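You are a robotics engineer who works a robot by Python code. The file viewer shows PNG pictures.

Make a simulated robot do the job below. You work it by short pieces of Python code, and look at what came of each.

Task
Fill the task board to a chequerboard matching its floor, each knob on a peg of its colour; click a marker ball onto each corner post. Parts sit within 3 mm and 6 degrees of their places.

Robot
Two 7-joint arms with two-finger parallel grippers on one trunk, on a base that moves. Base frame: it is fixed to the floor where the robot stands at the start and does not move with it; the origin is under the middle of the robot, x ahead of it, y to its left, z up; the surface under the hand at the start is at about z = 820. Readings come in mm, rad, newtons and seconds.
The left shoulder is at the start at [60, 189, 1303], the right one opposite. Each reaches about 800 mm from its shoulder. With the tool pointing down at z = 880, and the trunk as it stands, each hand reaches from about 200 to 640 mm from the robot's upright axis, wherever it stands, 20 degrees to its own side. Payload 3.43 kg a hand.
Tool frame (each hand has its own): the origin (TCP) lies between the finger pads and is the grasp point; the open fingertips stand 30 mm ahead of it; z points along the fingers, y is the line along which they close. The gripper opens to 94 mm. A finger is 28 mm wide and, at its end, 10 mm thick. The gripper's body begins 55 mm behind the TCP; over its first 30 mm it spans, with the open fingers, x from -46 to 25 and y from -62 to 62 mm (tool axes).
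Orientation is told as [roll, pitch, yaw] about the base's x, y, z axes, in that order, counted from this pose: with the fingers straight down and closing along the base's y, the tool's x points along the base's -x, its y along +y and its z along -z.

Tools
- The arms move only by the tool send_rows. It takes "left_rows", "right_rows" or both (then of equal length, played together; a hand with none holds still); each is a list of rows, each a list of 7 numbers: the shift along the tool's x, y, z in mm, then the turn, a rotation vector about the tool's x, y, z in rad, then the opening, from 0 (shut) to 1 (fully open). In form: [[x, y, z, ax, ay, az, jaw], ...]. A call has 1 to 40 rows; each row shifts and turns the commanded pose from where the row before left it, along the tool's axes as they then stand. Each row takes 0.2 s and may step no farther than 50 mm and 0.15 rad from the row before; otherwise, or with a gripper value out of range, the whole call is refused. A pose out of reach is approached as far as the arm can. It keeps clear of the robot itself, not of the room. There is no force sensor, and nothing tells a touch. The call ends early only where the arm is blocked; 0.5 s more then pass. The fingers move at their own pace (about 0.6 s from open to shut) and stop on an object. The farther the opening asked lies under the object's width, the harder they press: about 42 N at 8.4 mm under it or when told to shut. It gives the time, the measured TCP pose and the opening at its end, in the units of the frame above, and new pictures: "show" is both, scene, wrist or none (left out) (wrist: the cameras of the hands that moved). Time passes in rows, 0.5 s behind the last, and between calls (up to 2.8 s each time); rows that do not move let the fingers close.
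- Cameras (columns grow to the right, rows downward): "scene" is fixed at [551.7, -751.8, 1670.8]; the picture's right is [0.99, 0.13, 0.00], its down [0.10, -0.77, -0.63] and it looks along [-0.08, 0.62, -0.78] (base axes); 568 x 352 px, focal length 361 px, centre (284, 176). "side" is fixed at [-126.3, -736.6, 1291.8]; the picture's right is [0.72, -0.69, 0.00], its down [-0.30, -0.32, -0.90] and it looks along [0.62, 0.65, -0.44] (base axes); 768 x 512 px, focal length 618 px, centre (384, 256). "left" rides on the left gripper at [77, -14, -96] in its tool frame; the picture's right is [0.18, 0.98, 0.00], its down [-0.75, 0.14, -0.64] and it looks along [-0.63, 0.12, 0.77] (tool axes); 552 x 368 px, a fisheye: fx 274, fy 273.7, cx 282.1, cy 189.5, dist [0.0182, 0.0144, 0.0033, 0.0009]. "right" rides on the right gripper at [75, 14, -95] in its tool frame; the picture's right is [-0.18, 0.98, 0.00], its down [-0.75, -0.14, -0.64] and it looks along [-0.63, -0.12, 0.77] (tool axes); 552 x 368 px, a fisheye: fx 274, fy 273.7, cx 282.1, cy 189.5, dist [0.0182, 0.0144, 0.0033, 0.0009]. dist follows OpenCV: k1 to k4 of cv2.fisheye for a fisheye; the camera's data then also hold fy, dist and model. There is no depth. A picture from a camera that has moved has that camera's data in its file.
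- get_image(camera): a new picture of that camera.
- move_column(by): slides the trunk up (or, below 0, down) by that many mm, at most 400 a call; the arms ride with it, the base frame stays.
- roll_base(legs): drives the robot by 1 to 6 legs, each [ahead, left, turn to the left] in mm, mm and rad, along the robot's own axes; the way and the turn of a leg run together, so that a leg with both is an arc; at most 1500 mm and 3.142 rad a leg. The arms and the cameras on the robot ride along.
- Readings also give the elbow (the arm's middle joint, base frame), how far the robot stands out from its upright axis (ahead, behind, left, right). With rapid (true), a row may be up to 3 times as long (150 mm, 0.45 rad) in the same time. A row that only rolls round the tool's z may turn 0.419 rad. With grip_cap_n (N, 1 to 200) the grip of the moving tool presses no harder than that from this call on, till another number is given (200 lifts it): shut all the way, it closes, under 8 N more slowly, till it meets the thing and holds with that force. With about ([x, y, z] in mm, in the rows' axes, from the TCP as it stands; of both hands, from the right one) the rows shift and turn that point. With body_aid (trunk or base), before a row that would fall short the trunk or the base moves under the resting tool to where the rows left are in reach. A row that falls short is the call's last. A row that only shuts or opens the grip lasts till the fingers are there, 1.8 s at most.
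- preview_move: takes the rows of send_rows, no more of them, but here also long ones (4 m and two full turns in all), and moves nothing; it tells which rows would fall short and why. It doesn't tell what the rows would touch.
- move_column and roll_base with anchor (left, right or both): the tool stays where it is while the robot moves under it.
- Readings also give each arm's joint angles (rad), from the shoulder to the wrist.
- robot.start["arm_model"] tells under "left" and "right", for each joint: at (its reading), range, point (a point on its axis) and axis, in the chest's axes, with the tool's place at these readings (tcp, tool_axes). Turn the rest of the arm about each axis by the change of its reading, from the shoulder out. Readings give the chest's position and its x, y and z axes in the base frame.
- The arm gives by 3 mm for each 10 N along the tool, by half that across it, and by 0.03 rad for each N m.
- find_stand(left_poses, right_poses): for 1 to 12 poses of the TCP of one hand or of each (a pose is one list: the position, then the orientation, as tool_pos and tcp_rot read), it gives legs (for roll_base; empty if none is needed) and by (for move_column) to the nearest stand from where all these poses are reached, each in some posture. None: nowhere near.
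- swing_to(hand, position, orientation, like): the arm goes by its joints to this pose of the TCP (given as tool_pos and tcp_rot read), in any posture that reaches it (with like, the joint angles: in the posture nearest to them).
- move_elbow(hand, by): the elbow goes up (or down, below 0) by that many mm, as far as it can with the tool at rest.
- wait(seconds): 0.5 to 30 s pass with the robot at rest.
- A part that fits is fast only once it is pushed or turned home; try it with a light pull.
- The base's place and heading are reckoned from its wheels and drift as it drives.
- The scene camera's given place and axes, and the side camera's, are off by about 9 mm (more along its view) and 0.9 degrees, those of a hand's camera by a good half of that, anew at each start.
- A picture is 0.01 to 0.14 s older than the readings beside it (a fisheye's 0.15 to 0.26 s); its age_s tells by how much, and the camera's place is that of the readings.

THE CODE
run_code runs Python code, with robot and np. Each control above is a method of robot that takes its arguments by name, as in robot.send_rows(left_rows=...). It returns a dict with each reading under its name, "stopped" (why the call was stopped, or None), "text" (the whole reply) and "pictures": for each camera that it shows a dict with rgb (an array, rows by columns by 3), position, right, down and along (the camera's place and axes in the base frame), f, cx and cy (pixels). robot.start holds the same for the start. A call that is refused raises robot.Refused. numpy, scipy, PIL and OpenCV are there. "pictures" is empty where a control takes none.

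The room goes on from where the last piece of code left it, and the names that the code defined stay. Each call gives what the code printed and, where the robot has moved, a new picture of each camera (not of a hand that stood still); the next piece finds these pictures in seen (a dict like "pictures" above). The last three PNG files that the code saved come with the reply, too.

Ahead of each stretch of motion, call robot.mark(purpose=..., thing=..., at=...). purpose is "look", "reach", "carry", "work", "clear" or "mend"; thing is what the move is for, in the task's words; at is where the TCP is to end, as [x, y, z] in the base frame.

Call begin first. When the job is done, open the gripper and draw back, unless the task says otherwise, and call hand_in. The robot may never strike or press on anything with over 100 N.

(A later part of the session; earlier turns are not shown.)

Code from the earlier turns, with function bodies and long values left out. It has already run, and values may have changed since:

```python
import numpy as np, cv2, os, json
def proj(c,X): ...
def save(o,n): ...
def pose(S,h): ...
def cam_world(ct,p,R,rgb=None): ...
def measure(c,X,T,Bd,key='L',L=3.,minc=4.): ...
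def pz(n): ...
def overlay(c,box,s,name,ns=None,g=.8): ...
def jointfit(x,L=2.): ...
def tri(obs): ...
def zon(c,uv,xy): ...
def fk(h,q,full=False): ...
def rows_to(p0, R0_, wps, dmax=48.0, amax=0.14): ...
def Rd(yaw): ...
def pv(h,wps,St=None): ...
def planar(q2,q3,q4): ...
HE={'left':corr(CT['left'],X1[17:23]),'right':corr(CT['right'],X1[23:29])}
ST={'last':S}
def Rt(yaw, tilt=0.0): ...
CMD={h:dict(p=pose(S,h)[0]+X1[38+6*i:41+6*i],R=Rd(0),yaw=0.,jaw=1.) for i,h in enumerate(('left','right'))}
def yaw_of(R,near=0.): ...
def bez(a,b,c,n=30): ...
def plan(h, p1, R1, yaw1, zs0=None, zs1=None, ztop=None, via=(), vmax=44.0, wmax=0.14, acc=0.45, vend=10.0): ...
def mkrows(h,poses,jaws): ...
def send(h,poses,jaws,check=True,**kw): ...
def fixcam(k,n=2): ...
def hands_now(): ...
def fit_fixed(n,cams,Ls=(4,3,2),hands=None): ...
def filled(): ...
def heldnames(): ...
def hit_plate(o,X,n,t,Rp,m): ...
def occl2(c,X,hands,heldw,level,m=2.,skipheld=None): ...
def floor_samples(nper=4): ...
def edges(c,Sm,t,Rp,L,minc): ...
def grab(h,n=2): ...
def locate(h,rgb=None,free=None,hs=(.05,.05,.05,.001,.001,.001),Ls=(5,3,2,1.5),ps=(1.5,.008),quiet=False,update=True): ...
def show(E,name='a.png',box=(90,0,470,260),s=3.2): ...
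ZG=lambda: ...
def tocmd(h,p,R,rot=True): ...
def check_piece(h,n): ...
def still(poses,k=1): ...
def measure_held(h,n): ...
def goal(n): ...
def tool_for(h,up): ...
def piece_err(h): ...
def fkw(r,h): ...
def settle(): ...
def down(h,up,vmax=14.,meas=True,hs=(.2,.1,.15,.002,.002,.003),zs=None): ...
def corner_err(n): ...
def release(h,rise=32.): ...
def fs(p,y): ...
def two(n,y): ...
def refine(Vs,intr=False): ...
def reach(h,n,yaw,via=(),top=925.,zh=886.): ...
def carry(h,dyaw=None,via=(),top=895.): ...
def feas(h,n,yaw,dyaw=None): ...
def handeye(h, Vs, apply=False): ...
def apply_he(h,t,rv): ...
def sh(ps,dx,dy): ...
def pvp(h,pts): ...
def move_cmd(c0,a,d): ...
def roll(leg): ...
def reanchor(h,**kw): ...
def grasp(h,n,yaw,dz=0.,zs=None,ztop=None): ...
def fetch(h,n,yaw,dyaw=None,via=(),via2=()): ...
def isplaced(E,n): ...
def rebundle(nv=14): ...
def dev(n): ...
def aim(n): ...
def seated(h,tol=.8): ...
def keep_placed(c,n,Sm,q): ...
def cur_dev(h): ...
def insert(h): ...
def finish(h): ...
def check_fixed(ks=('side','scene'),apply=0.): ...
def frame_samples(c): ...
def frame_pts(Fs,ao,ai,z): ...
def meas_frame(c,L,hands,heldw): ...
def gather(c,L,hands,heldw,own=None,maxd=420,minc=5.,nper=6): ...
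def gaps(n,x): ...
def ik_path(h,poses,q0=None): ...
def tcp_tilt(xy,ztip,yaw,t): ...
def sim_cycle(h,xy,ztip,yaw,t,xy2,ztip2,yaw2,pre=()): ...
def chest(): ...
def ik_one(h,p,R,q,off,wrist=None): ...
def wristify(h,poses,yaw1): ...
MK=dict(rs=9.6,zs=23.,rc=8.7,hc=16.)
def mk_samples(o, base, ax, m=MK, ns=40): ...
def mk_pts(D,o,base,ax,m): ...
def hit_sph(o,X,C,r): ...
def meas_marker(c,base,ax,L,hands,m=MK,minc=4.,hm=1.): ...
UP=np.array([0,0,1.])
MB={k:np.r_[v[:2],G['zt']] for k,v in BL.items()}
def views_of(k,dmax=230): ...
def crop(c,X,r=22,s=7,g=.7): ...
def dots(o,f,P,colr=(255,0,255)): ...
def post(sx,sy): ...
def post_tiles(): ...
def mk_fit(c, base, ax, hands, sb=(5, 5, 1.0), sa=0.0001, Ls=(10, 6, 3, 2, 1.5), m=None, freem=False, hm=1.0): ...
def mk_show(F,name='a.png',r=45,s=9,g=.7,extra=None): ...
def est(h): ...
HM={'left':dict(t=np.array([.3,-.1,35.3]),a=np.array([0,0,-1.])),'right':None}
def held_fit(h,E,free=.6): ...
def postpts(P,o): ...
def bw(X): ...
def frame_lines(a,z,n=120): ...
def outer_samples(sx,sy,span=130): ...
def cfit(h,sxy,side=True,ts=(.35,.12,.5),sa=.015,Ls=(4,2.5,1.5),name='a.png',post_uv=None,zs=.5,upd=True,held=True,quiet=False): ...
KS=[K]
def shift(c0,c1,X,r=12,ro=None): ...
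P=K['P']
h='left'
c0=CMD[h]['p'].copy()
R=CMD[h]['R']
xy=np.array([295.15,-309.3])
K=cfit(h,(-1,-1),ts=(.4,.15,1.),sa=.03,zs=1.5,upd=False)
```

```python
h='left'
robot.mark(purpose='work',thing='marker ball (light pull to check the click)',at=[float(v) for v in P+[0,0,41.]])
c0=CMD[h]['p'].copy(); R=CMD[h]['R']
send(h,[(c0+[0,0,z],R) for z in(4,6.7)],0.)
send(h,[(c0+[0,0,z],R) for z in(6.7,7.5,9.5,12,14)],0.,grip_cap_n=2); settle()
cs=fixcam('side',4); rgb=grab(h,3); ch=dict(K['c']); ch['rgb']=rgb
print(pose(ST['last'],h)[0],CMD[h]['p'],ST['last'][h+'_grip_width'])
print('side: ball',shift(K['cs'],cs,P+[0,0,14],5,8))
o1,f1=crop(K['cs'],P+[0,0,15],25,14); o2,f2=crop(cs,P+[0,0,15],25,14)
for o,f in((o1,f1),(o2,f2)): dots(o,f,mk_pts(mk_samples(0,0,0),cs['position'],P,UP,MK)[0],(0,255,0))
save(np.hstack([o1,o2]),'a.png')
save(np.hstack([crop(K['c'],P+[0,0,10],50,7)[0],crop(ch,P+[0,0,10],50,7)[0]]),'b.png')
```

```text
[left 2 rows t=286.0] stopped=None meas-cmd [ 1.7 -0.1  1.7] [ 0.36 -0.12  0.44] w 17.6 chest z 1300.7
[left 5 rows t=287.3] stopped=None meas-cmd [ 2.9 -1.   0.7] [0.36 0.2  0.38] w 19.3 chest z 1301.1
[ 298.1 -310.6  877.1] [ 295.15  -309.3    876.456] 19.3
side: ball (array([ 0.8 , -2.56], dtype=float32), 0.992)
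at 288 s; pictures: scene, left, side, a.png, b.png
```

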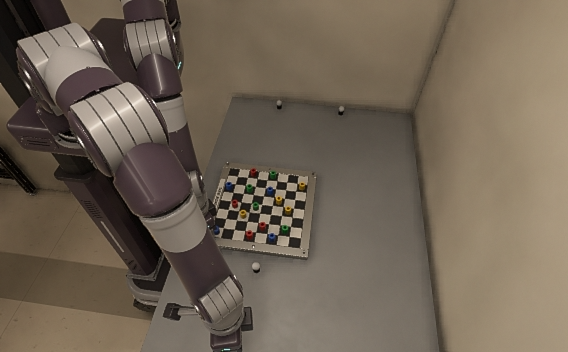

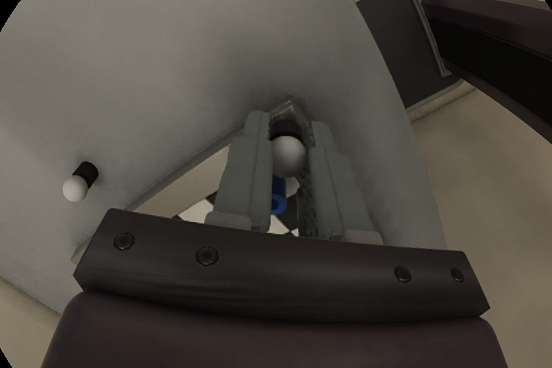

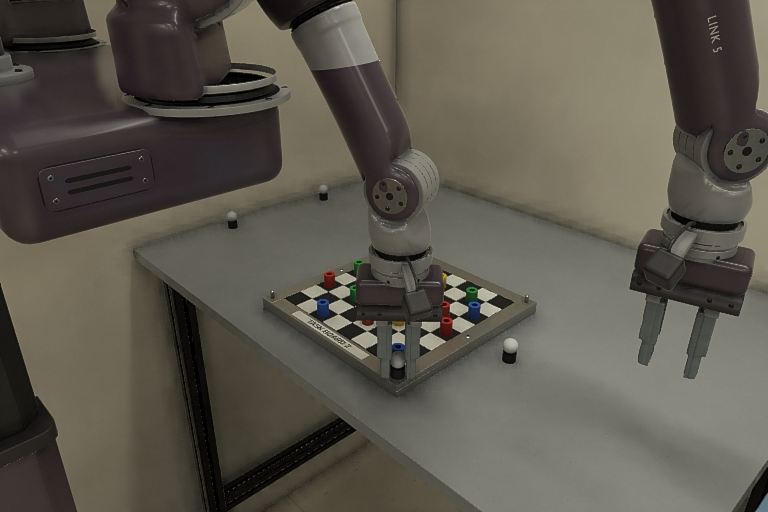

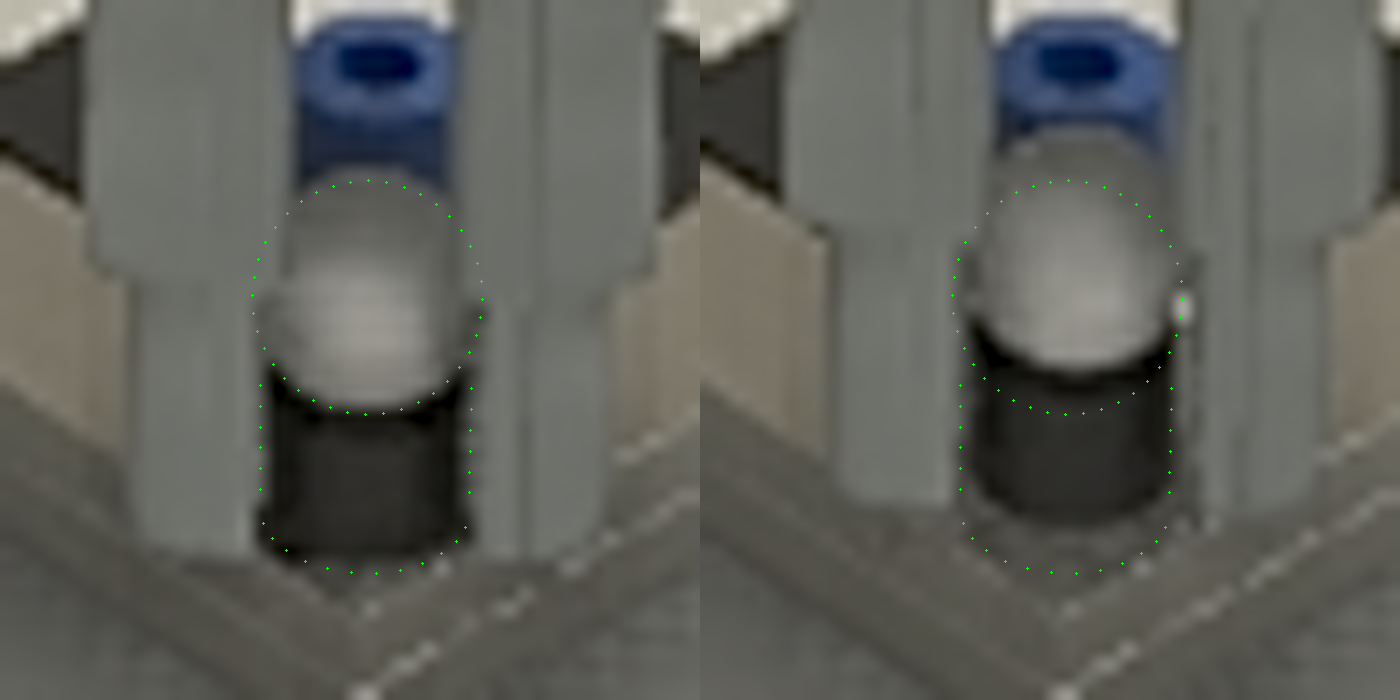

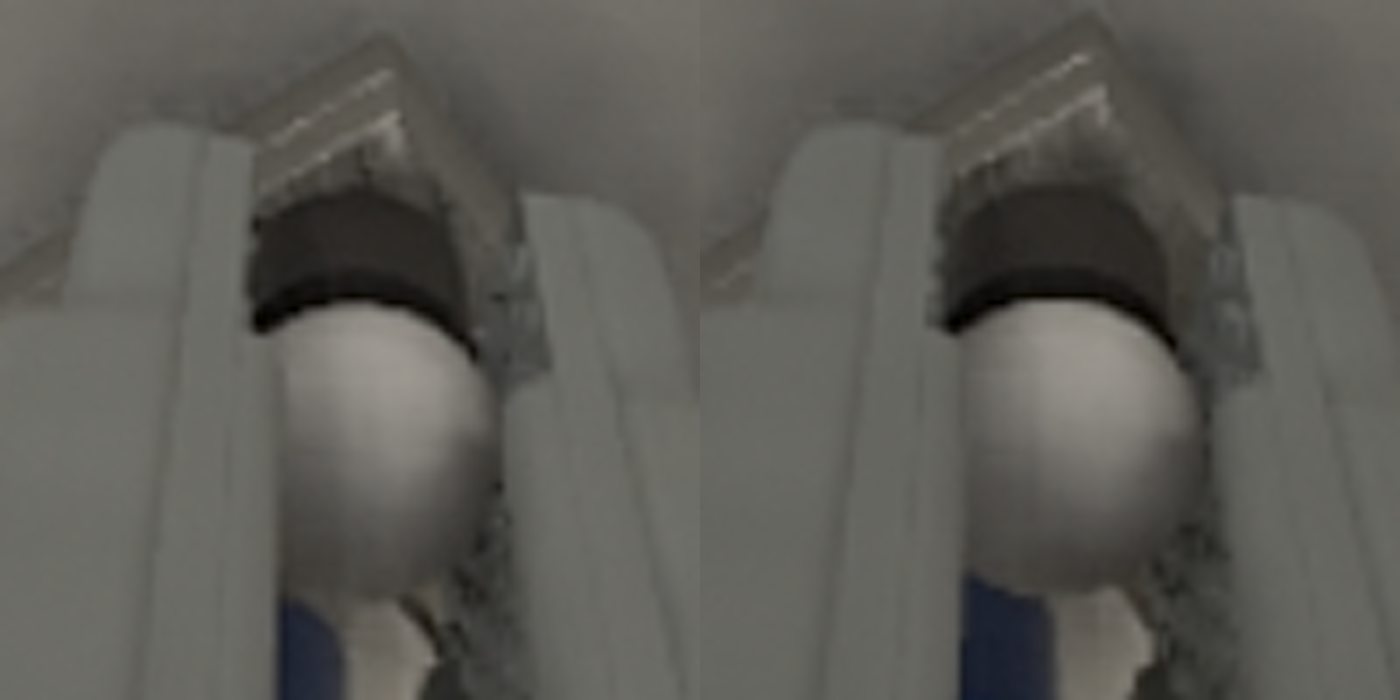

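```python
Kp=K
print('hand cam sphere/collar edge',shift(Kp['c'],ch,P+[-6,-6,14],7,6),'collar bottom',shift(Kp['c'],ch,P+[-6.3,-6.3,0.5],7,4),'palm',shift(Kp['c'],ch,Kp['p']+Kp['R']@[24,20,-70],25,12))
c=Kp['c']; tb=Kp['b']+[0,0,22]
print('px per mm of ball along z',proj(c,tb+[0,0,-1])-proj(c,tb),'along tool x',proj(c,tb+Kp['R'][:,0])-proj(c,tb))
print('side: ball edge',shift(Kp['cs'],cs,P+[-6,-6,16],5,4),'palm',shift(Kp['cs'],cs,Kp['p']+Kp['R']@[24,-35,-60],10,6))
K=cfit(h,(-1,-1),ts=(.6,.15,1.5),sa=.06,zs=.6,upd=False); KS.append(K)
o=[]
for k in (0,1,2,4,6,7):
    a,f=crop(KS[k]['cs'],P+[0,0,12],20,10,.55); o.append(a)
save(np.vstack([np.hstack(o[:3]),np.hstack(o[3:])]),'b.png')
```

```text
hand cam sphere/collar edge (array([-0.  , -0.66], dtype=float32), 0.993) collar bottom (array([ 2.88, -3.58], dtype=float32), 0.953) palm (array([-0.07,  0.28], dtype=float32), 0.985)
px per mm of ball along z [-0.031 -1.18 ] along tool x [ 0.43  -1.769]
Traceback (most recent call last):
  File "code90", line 5, in <module>
    print('side: ball edge',shift(Kp['cs'],cs,P+[-6,-6,16],5,4),'palm',shift(Kp['cs'],cs,Kp['p']+Kp['R']@[24,-35,-60],10,6))
                            ~~~~~^^^^^^^^^^^^^^^^^^^^^^^^^^^^^^
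  File "code85", line 10, in shift
    cc_,W=cv2.findTransformECC(a,b,W,cv2.MOTION_TRANSLATION,(3,100,1e-6),None,1); return (W[:,2]-6).round(2),round(cc_,3)
          ~~~~~~~~~~~~~~~~~~~~^^^^^^^^^^^^^^^^^^^^^^^^^^^^^^^^^^^^^^^^^^^^^^^^^^
cv2.error: OpenCV(4.12.0) /io/opencv/modules/video/src/ecc.cpp:589: error: (-7:Iterations do not converge) The algorithm stopped before its convergence. The correlation is going to be minimized. Images may be uncorrelated or non-overlapped in function 'findTransformECC'
at 288 s; pictures: none, as the robot has not moved
```

```python
K=cfit(h,(-1,-1),ts=(.6,.15,1.5),sa=.06,zs=.6,upd=False); KS.append(K)
o=[]
for k in (0,1,2,4,6,7):
    a,f=crop(KS[k]['cs'],P+[0,0,12],20,12,.55); o.append(a)
save(np.vstack([np.hstack(o[:3]),np.hstack(o[3:])]),'b.png')
# the bare posts and a bare ball, seen by the resting cameras
cr=cam_world(HE['right'],*est('right'),grab('right',4))
oo=[crop(K['cs'],X+[0,0,8],12,20,.7)[0] for X in(post(-1,1),post(1,-1),MB['b4']+[0,0,6])]
save(np.hstack(oo),'c.png')
```

```text
base-post [-0.23 -0.75  5.25] sd [0.49 0.41 0.54] lean [0.72 0.13] | t [ 0.71  0.07 35.84] a [-0.011  0.    -1.   ]
  tool [ 297.97 -310.    877.91] vs readings [-0.83  1.1   0.01] [ 0.04  0.06 -0.08] vs cmd [ 2.82 -0.7   1.46] nuis [-0.02  0.04 -0.03  0.   -0.05]
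   {'outer': (18, 0.07), 'held': (26, 0.6), 'side': (37, 0.48)}
at 288 s; pictures: a.png, b.png, c.png
```

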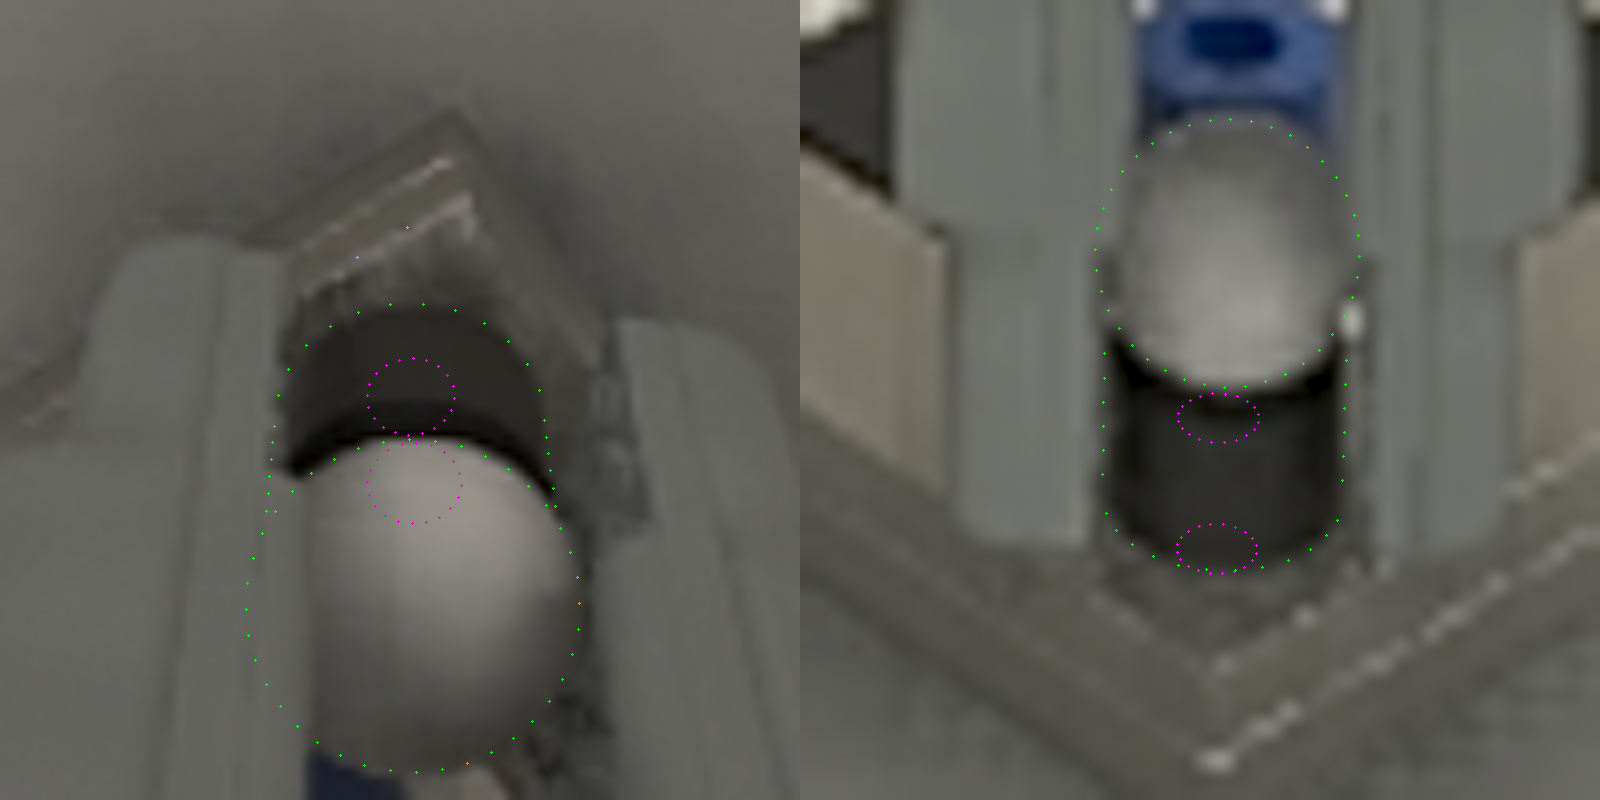

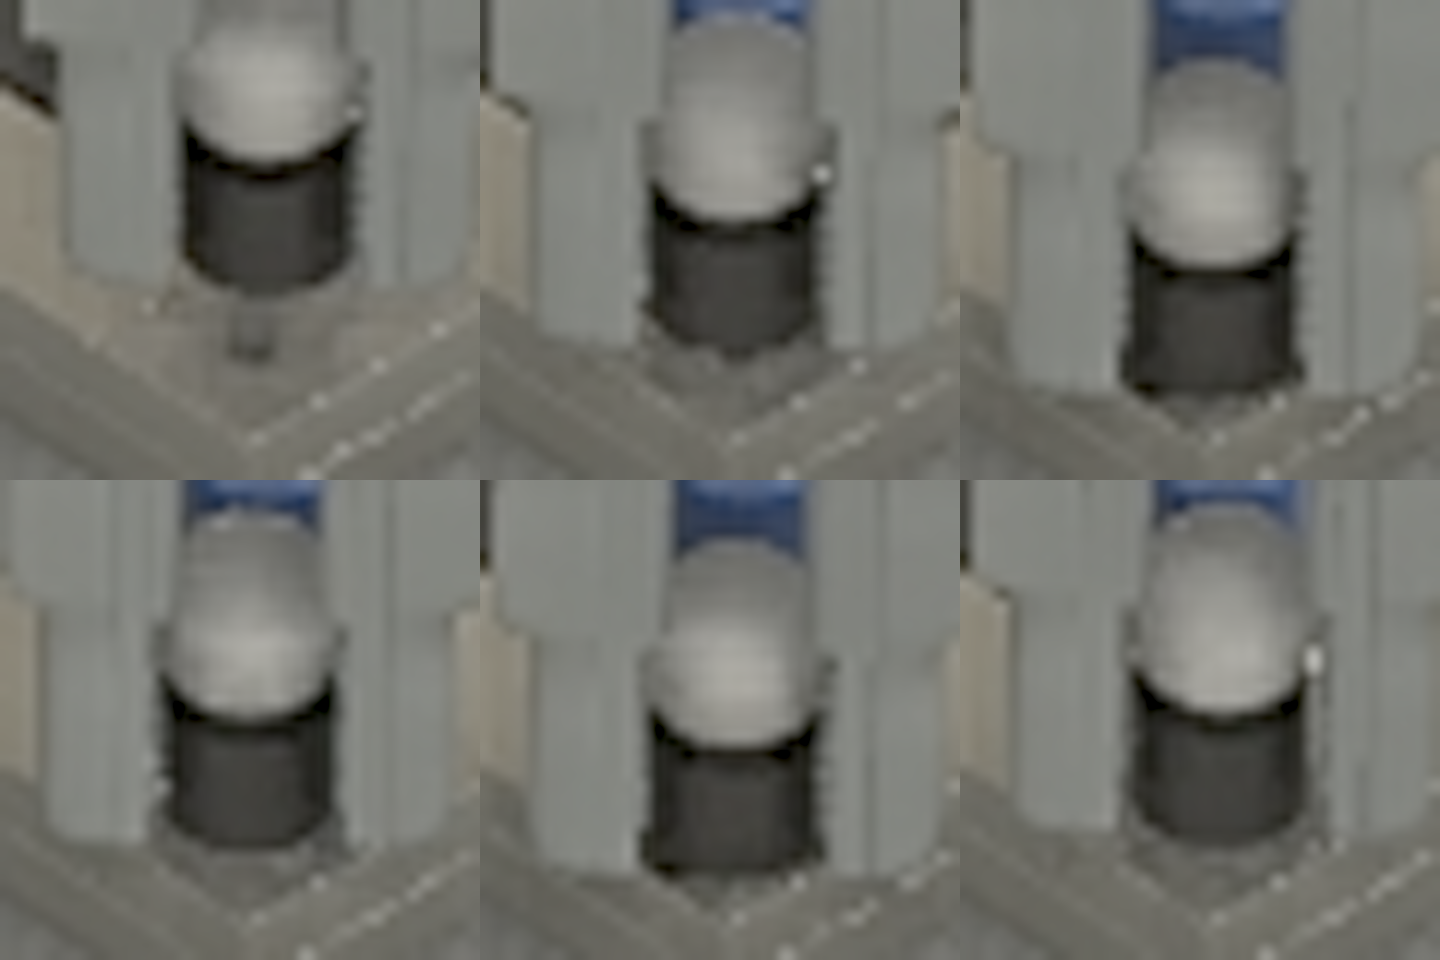

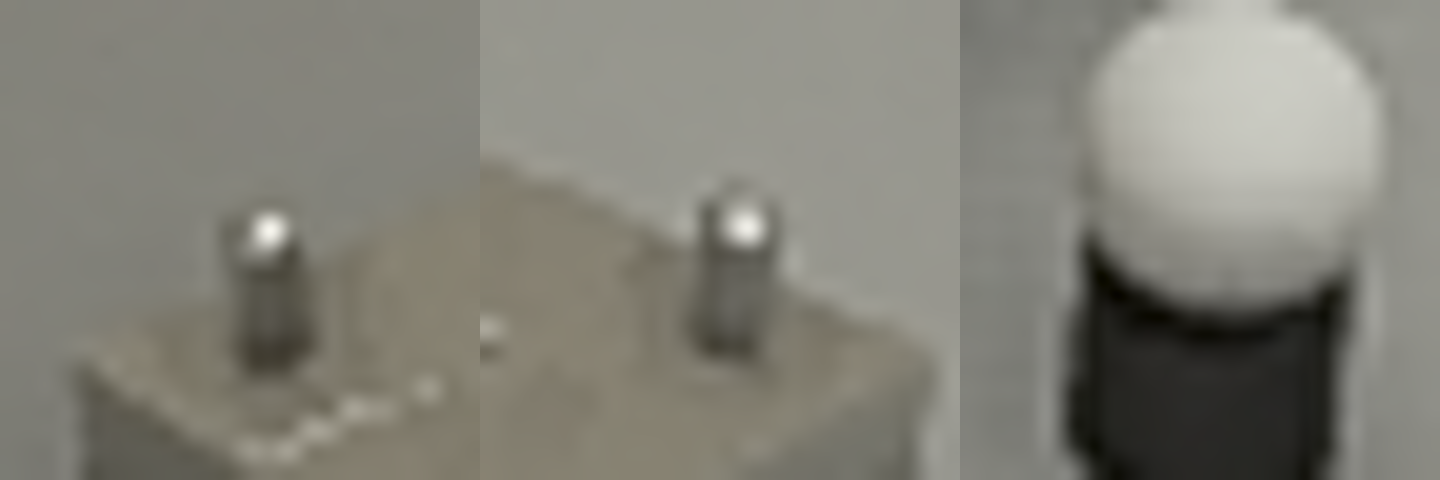

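```python
h='left'
robot.mark(purpose='work',thing='marker ball (lift clear to press it home again)',at=[float(v) for v in P+[0,0,52.]])
c0=CMD[h]['p'].copy(); R=CMD[h]['R']
send(h,[(c0+[0,0,z],R) for z in(1,4.5,9,11.5)],0.,grip_cap_n=200); settle()
HM[h]['t']=np.array([.6,-.1,35.6])
K=cfit(h,(-1,-1),ts=(.3,.12,.4)); KS.append(K)
```

```text
[left 4 rows t=288.9] stopped=None meas-cmd [ 2.  -0.3 -0.2] [0.36 0.2  0.26] w 17.7 chest z 1300.8
 base-post [-1.15 -0.   15.82] sd [0.29 0.31 0.37] lean [-0.   -0.32] | t [ 0.58 -0.05 35.61] a [ 0.004  0.003 -1.   ]
  tool [ 296.87 -309.23  888.25] vs readings [-1.03  0.97 -0.25] [ 0.    0.06 -0.07] vs cmd [1.72 0.07 0.3 ] nuis [-0.12 -0.03  0.01  0.02  0.03]
   {'YO4': (4, 0.2), 'outer': (22, 0.25), 'held': (20, 0.24), 'side': (36, 0.28)}
at 289 s; pictures: scene, left, side, a.png
```

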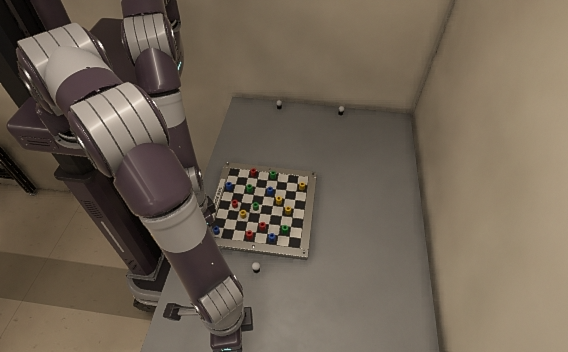

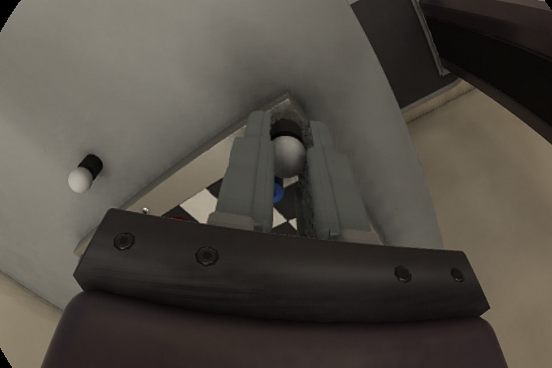

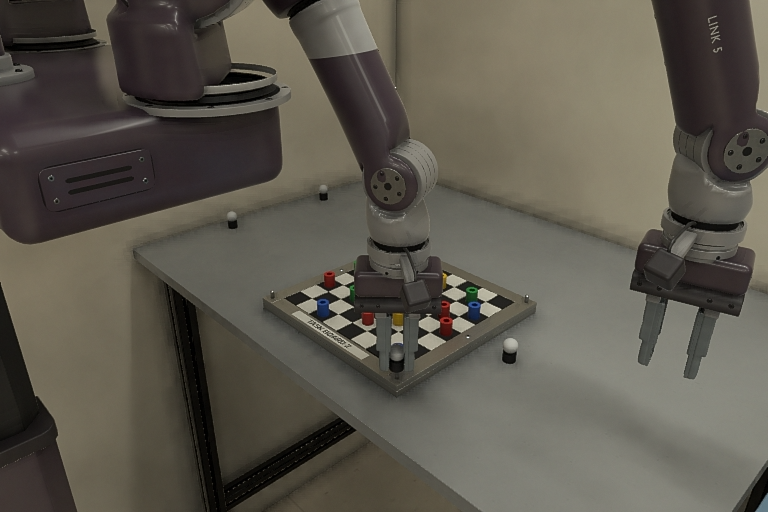

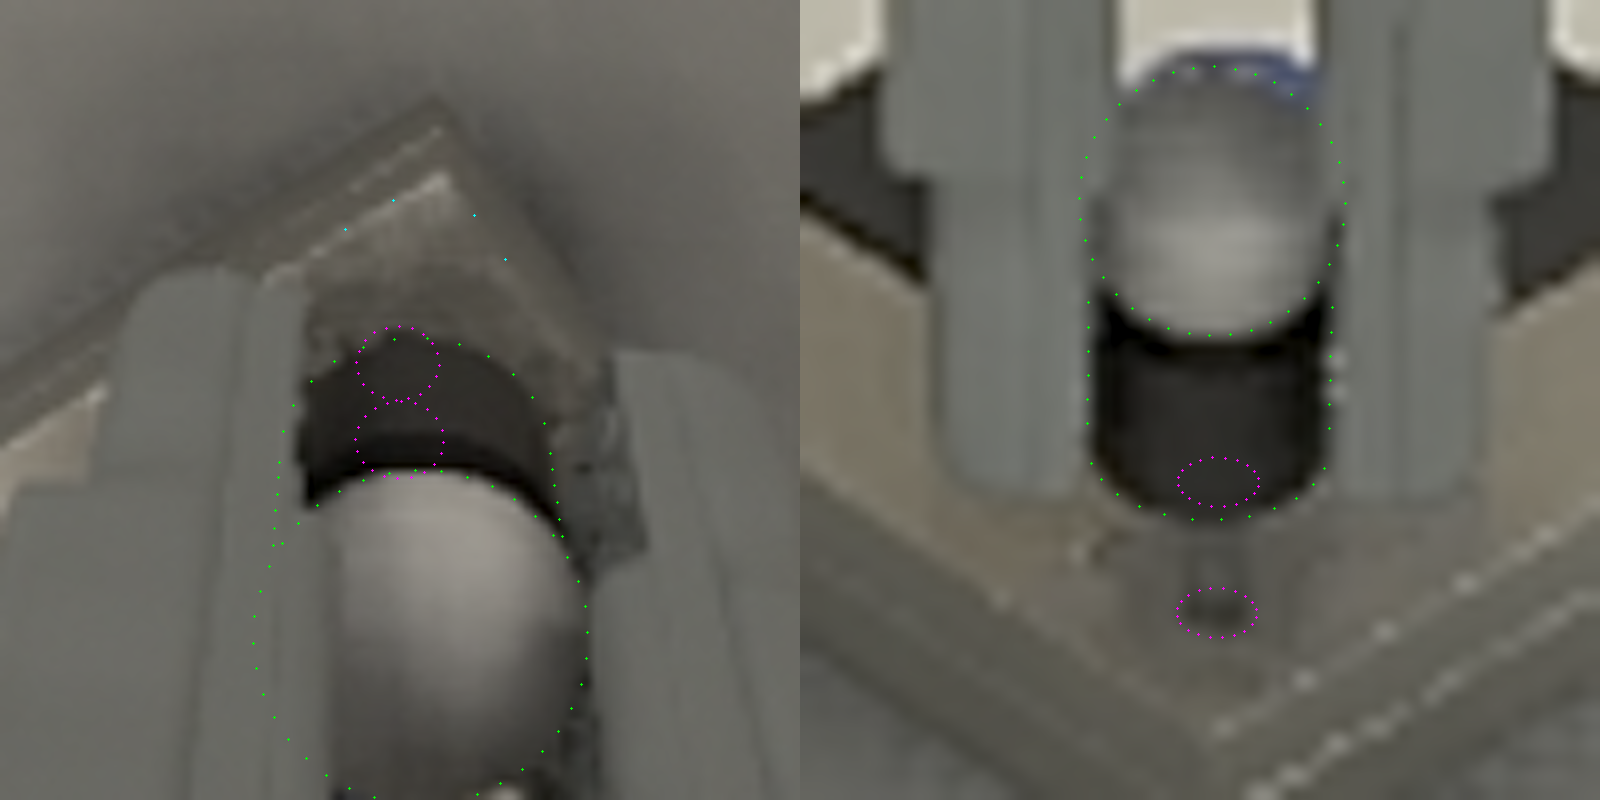

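```python
h='left'
robot.mark(purpose='work',thing='marker ball onto the corner post',at=[float(v) for v in P+[0,0,36.]])
HM[h]['t']=K['t']; HM[h]['a']=K['a']
c0=CMD[h]['p'].copy(); R=CMD[h]['R']; xy=np.array([295.8,-309.3])
send(h,[(np.r_[xy,z],R) for z in(887,884.5,881,877,873.5,871.5)],0.); settle()
K=cfit(h,(-1,-1),ts=(.3,.15,.4),sa=.03,zs=1.,upd=False); KS.append(K)
def ball_v(cs,P):
    # height of the ball over its seat from the sphere/collar edge in the side picture (ball taken to be on the post's axis)
    D=np.c_[np.zeros(15),np.linspace(-np.pi/2-.8,-np.pi/2+.8,15)]; z=0.
    if (mk_pts(D,cs['position'],P,UP,MK)[0][7]-P)[2]>MK['zs']: D[:,1]+=np.pi
    for L in(5,2.5,1.5):
        X,T,N=mk_pts(D,cs['position'],P+UP*z,UP,MK); uv,nn,ok,b=measure(cs,X,T,N,'L',L,5.)
        if ok.sum()<4: return np.nan
        A=np.c_[((proj(cs,X+UP)-proj(cs,X))*nn).sum(1),nn[:,0]][ok]; r=((uv-proj(cs,X))*nn).sum(1)[ok]
        s=np.linalg.lstsq(A,r,rcond=None)[0]; z+=s[0]
    return round(z,2),round(s[1],2)
for k,Kk in enumerate(KS): print(k,ball_v(Kk['cs'],P) if Kk['b'][2]-P[2]<7 else None,'cmd z',Kk['cmd'][2].round(1),'meas z',Kk['pm'][2],'tool z',Kk['p'][2].round(2))
```

```text
[left 6 rows t=290.8] stopped=None meas-cmd [2.3 1.3 0.9] [0.2  0.12 0.32] w 17.7 chest z 1300.8
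 base-post [0.44 0.24 0.31] sd [0.47 0.4  0.52] lean [ 0.39 -0.15] | t [ 0.63  0.03 35.65] a [-0.002 -0.002 -1.   ]
  tool [ 298.5  -308.91  872.78] vs readings [-0.2  -0.21 -0.02] [-0.    0.06 -0.07] vs cmd [2.7  0.39 1.28] nuis [ 0.04  0.08 -0.01 -0.01 -0.1 ]
   {'outer': (16, 0.17), 'held': (20, 0.48), 'side': (36, 0.51)}
0 None cmd z 884.9 meas z 884.7 tool z 885.52
1 (np.float64(6.34), np.float64(0.01)) cmd z 876.9 meas z 875.9 tool z 877.39
2 (np.float64(0.77), np.float64(-0.15)) cmd z 865.1 meas z 871.9 tool z 873.16
3 (np.float64(0.74), np.float64(-0.11)) cmd z 861.6 meas z 871.9 tool z 872.91
4 (np.float64(4.44), np.float64(-0.64)) cmd z 874.5 meas z 874.9 tool z 876.73
5 None cmd z 886.5 meas z 886.9 tool z 887.68
6 (np.float64(0.7), np.float64(0.03)) cmd z 862.5 meas z 870.9 tool z 872.48
7 (np.float64(4.95), np.float64(0.68)) cmd z 876.5 meas z 877.1 tool z 877.91
8 None cmd z 888.0 meas z 887.7 tool z 888.25
9 (np.float64(0.92), np.float64(0.23)) cmd z 871.5 meas z 872.0 tool z 872.78
at 291 s; pictures: scene, left, side, a.png
```

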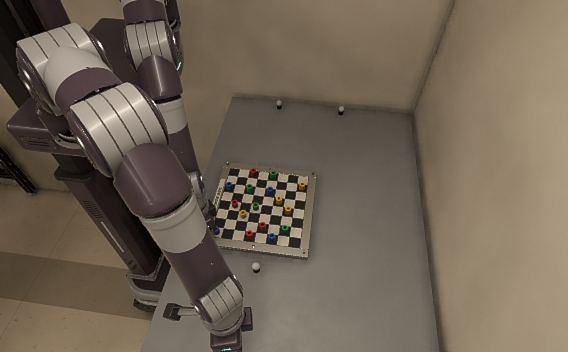

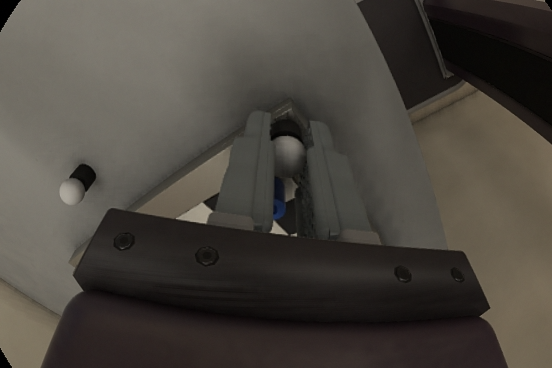

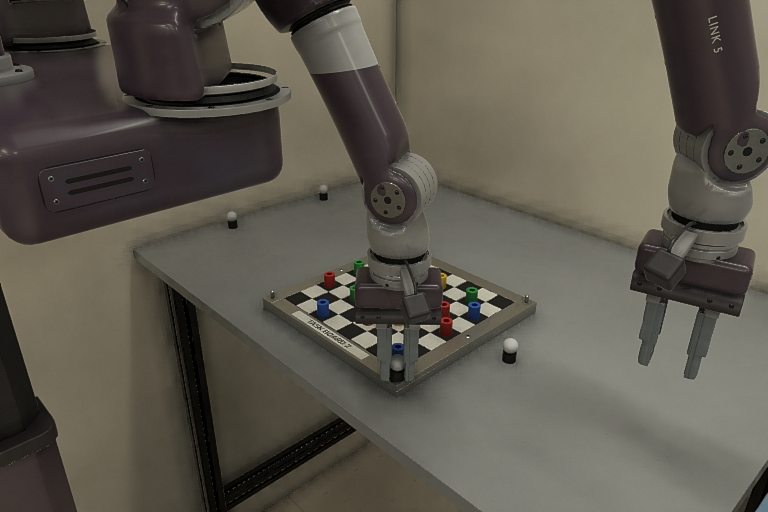

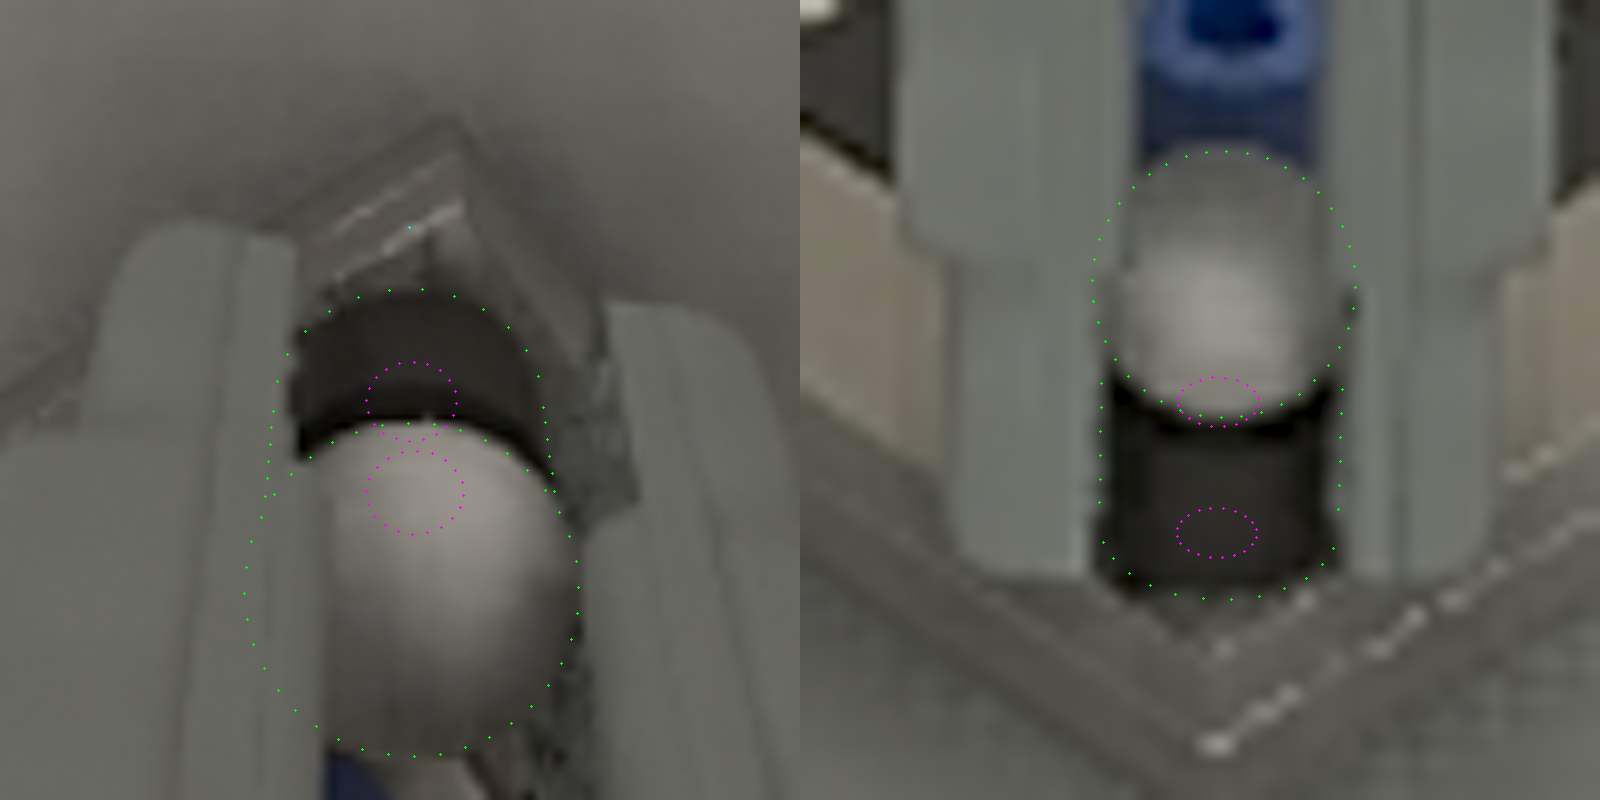

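```python
h='left'
c0=CMD[h]['p'].copy(); R=CMD[h]['R']; xy=np.array([295.55,-309.4])
send(h,[(np.r_[xy,z],R) for z in(868,864,860.5,858)],0.); settle()
K=cfit(h,(-1,-1),ts=(.4,.15,1.),sa=.03,zs=1.,upd=False); KS.append(K)
print(ball_v(K['cs'],P),K['pm'],K['cmd'])
print('hand cam edge',shift(KS[-2]['c'],K['c'],P+[-6,-6,14],7,6))
```

```text
[left 4 rows t=292.5] stopped=None meas-cmd [ 1.3  0.4 12. ] [0.2  0.12 0.26] w 17.8 chest z 1301.0
 base-post [-0.13 -0.11  0.65] sd [0.47 0.41 0.54] lean [0.37 0.19] | t [ 0.22  0.08 33.77] a [-0.006  0.001 -1.   ]
  tool [ 297.66 -309.58  871.23] vs readings [ 0.06 -0.08  0.43] [-0.01  0.03  0.  ] vs cmd [ 2.11 -0.18 13.23] nuis [ 0.01  0.13  0.1   0.   -0.03]
   {'outer': (16, 0.12), 'held': (20, 0.33), 'side': (36, 0.7)}
(np.float64(0.76), np.float64(0.11)) [ 296.9 -309.   870. ] [ 295.55 -309.4   858.  ]
Traceback (most recent call last):
  File "code94", line 6, in <module>
    print('hand cam edge',shift(KS[-2]['c'],K['c'],P+[-6,-6,14],7,6))
                          ~~~~~^^^^^^^^^^^^^^^^^^^^^^^^^^^^^^^^^^^^^
  File "code85", line 10, in shift
    cc_,W=cv2.findTransformECC(a,b,W,cv2.MOTION_TRANSLATION,(3,100,1e-6),None,1); return (W[:,2]-6).round(2),round(cc_,3)
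          ~~~~~~~~~~~~~~~~~~~~^^^^^^^^^^^^^^^^^^^^^^^^^^^^^^^^^^^^^^^^^^^^^^^^^^
cv2.error: OpenCV(4.12.0) /io/opencv/modules/video/src/ecc.cpp:589: error: (-7:Iterations do not converge) The algorithm stopped before its convergence. The correlation is going to be minimized. Images may be uncorrelated or non-overlapped in function 'findTransformECC'
at 293 s; pictures: scene, side, a.png
```

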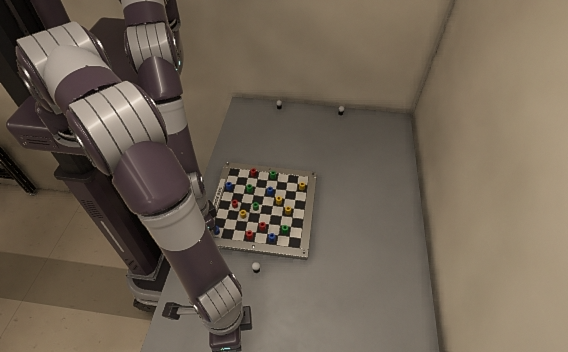

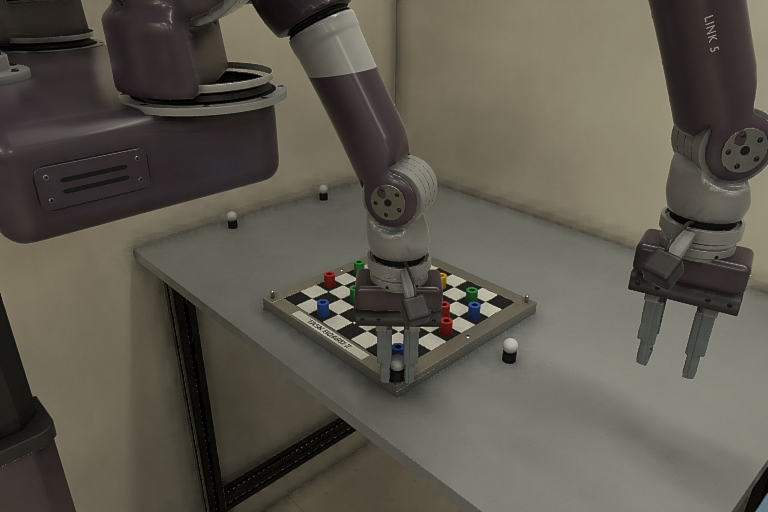

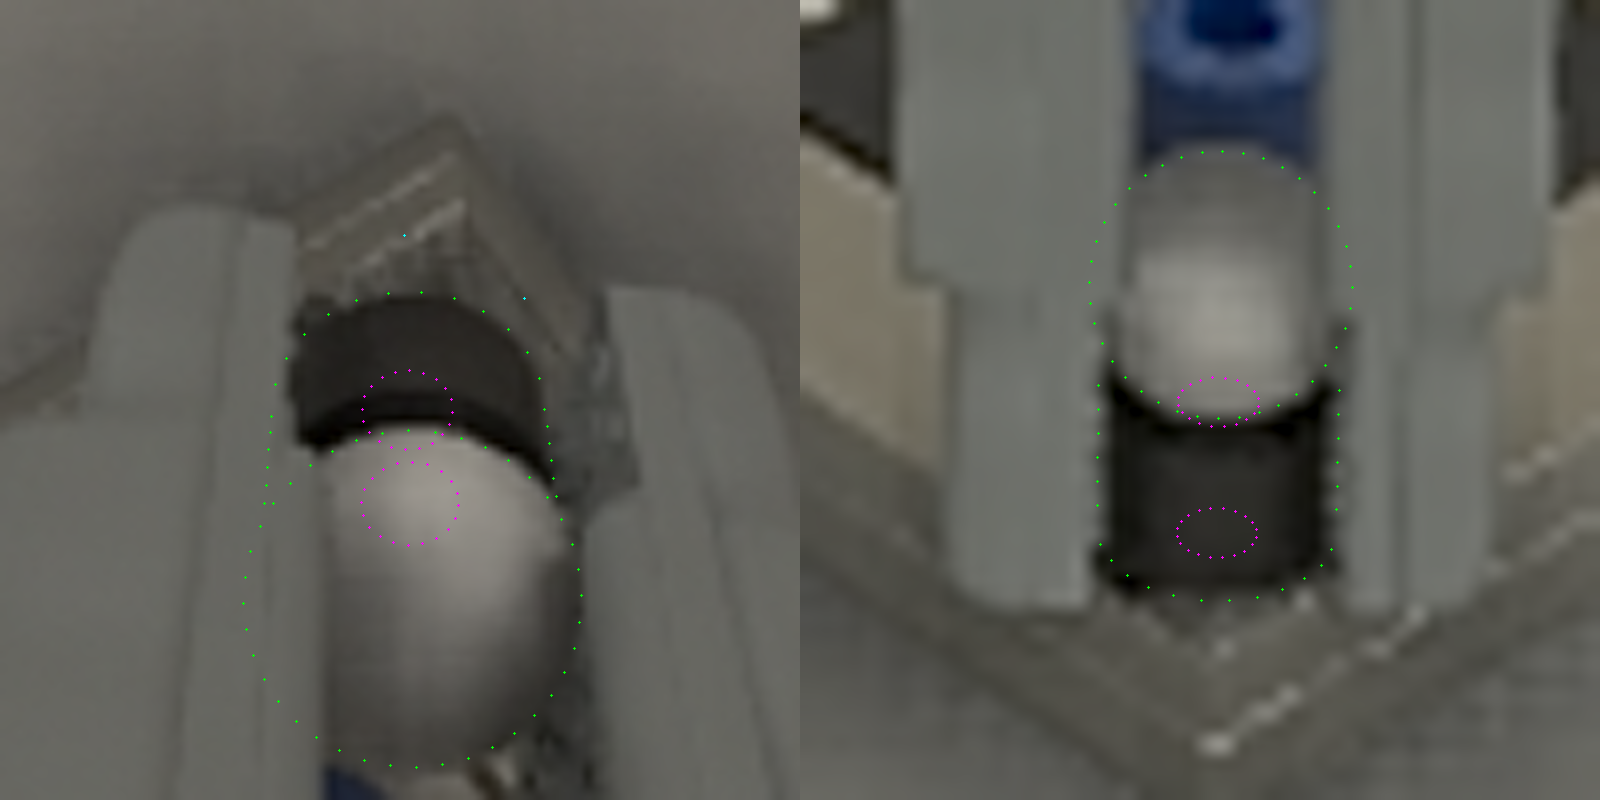

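```python
h='left'
HM[h]['t']=K['t']
robot.mark(purpose='work',thing='marker ball (light pull to check the click)',at=[float(v) for v in P+[0,0,40.]])
R=CMD[h]['R']; xy=np.array([295.55,-309.4])
send(h,[(np.r_[xy,z],R) for z in(863,867.5,869.2)],0.)
send(h,[(np.r_[xy,869.2],R)]*2,0.,grip_cap_n=1); settle()
K=cfit(h,(-1,-1),ts=(.4,.15,1.),sa=.03,zs=1.,upd=False); KS.append(K)
print(ball_v(K['cs'],P),K['pm'],K['cmd'],ST['last'][h+'_grip_width'])
```

```text
[left 3 rows t=294.0] stopped=None meas-cmd [1.2 0.4 0.8] [0.2  0.12 0.26] w 17.7 chest z 1300.8
[left 2 rows t=294.8] stopped=None meas-cmd [1.3 0.4 0.7] [0.28 0.36 0.26] w 19.2 chest z 1301.0
 base-post [0.09 0.31 0.18] sd [0.49 0.4  0.55] lean [0.64 0.42] | t [ 0.03  0.05 34.02] a [-0.003  0.002 -1.   ]
  tool [ 297.95 -309.07  871.02] vs readings [0.35 0.33 0.32] [ 0.03  0.05 -0.07] vs cmd [2.4  0.33 1.82] nuis [-0.04  0.11  0.01 -0.   -0.11]
   {'outer': (15, 0.1), 'held': (25, 0.41), 'side': (35, 1.34)}
(np.float64(0.78), np.float64(-0.05)) [ 296.9 -308.9  869.9] [ 295.55 -309.4   869.2 ] 19.2
at 295 s; pictures: scene, side, a.png
```

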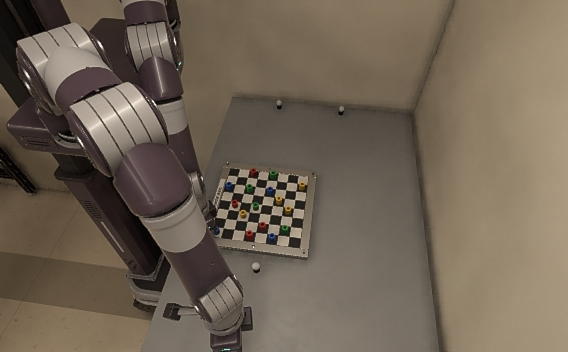

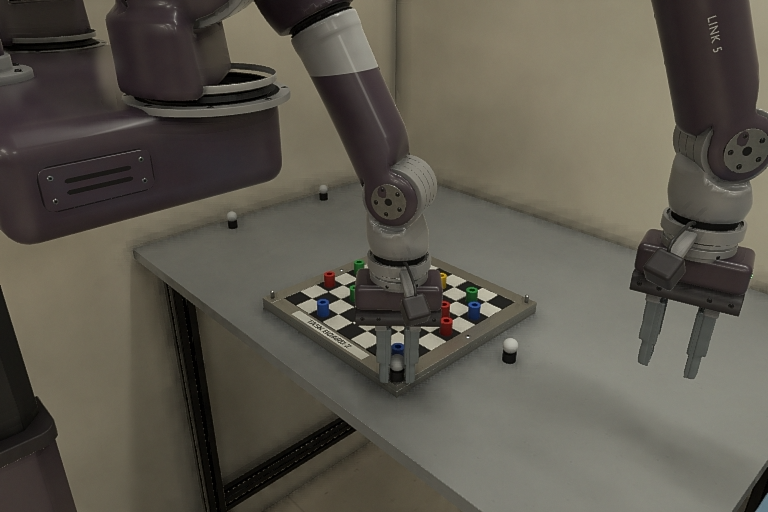

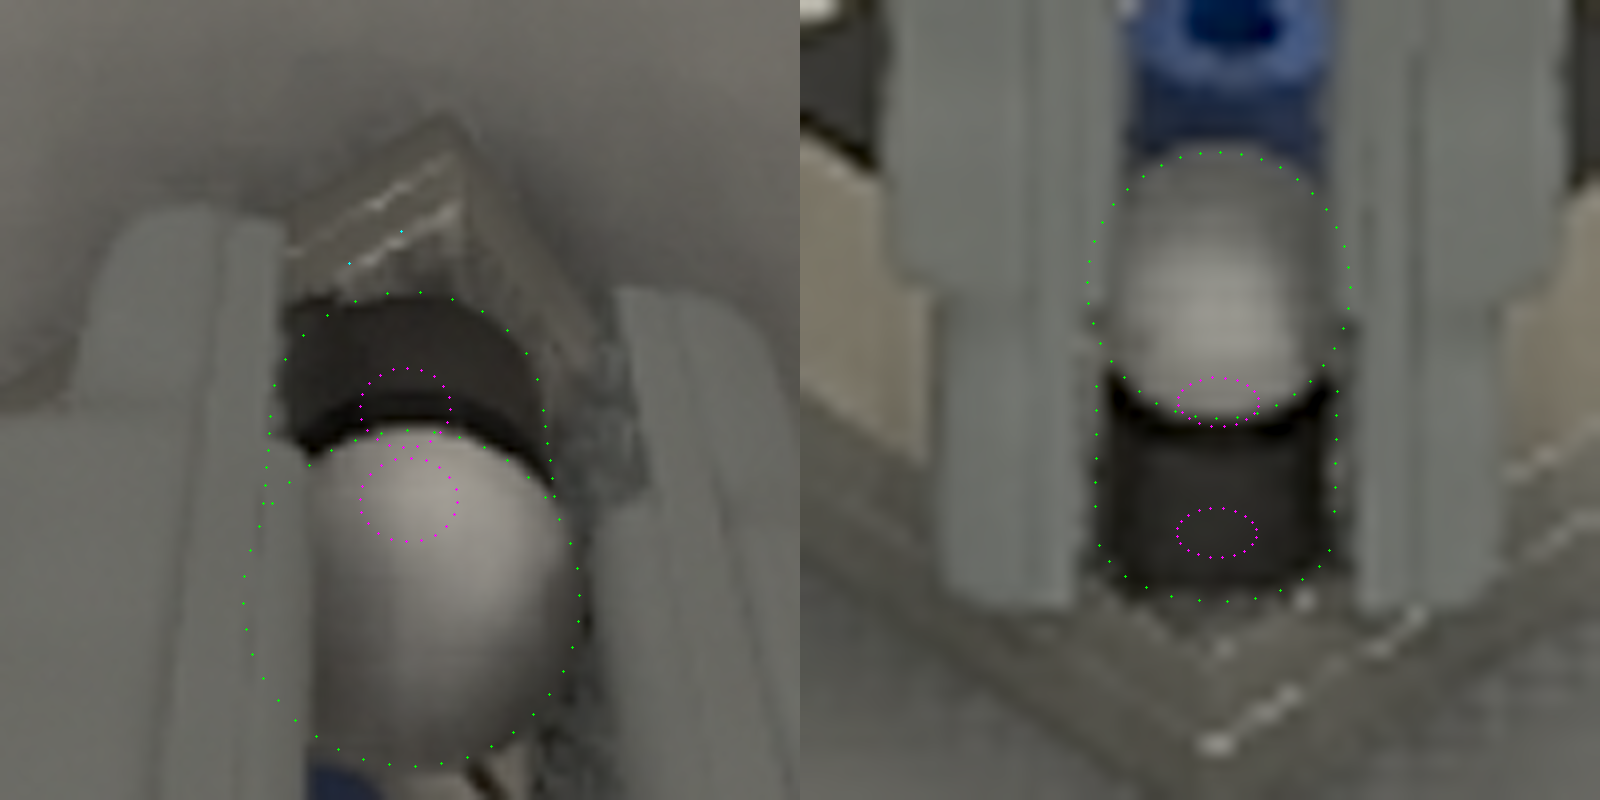

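```python
h='left'
for zs_ in((870.,870.8,871.6),(872.6,873.6,874.6)):
    send(h,[(np.r_[xy,z],R) for z in zs_],0.); settle()
    K=cfit(h,(-1,-1),ts=(.5,.15,3.),sa=.03,zs=.7,upd=False,Ls=(8,5,2.5,1.5)); KS.append(K); HM[h]['t']=K['t']
    bv=ball_v(K['cs'],P); print('BALL',bv,K['pm'],K['cmd'],ST['last'][h+'_grip_width'])
    if bv[0]>1.3: break
```

```text
[left 3 rows t=296.4] stopped=None meas-cmd [ 2.4  0.2 -1.7] [0.2  0.2  0.38] w 19.3 chest z 1299.9
 base-post [-0.22  0.47  0.02] sd [0.4  0.39 0.51] lean [0.45 0.09] | t [ 0.77  0.05 34.85] a [-0.004  0.002 -1.   ]
  tool [ 298.04 -308.62  871.69] vs readings [-0.66  1.08  0.99] [ 0.04  0.11 -0.11] vs cmd [2.49 0.78 0.09] nuis [ 0.12  0.06  0.03 -0.07 -0.24]
   {'outer': (17, 0.13), 'held': (26, 0.37), 'side': (36, 0.86)}
BALL (np.float64(0.8), np.float64(-0.03)) [ 298.  -309.2  869.9] [ 295.55 -309.4   871.6 ] 19.3
[left 3 rows t=297.9] stopped=None meas-cmd [ 2.8  1.2 -2.3] [0.32 0.24 0.26] w 19.7 chest z 1300.2
 base-post [-0.07  0.39  0.22] sd [0.37 0.38 0.48] lean [0.19 0.03] | t [ 1.47 -0.04 37.48] a [-0.002  0.006 -1.   ]
  tool [ 298.62 -308.21  874.52] vs readings [-0.38  0.59  1.12] [ 0.02  0.06 -0.06] vs cmd [ 3.07  1.19 -0.08] nuis [ 0.13  0.05  0.16 -0.06 -0.13]
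   {'outer': (19, 0.13), 'held': (25, 0.32), 'side': (36, 0.76)}
BALL (np.float64(0.75), np.float64(-0.03)) [ 298.3 -308.3  872.6] [ 295.55 -309.4   874.6 ] 19.3
at 298 s; pictures: scene, left, side, a.png
```

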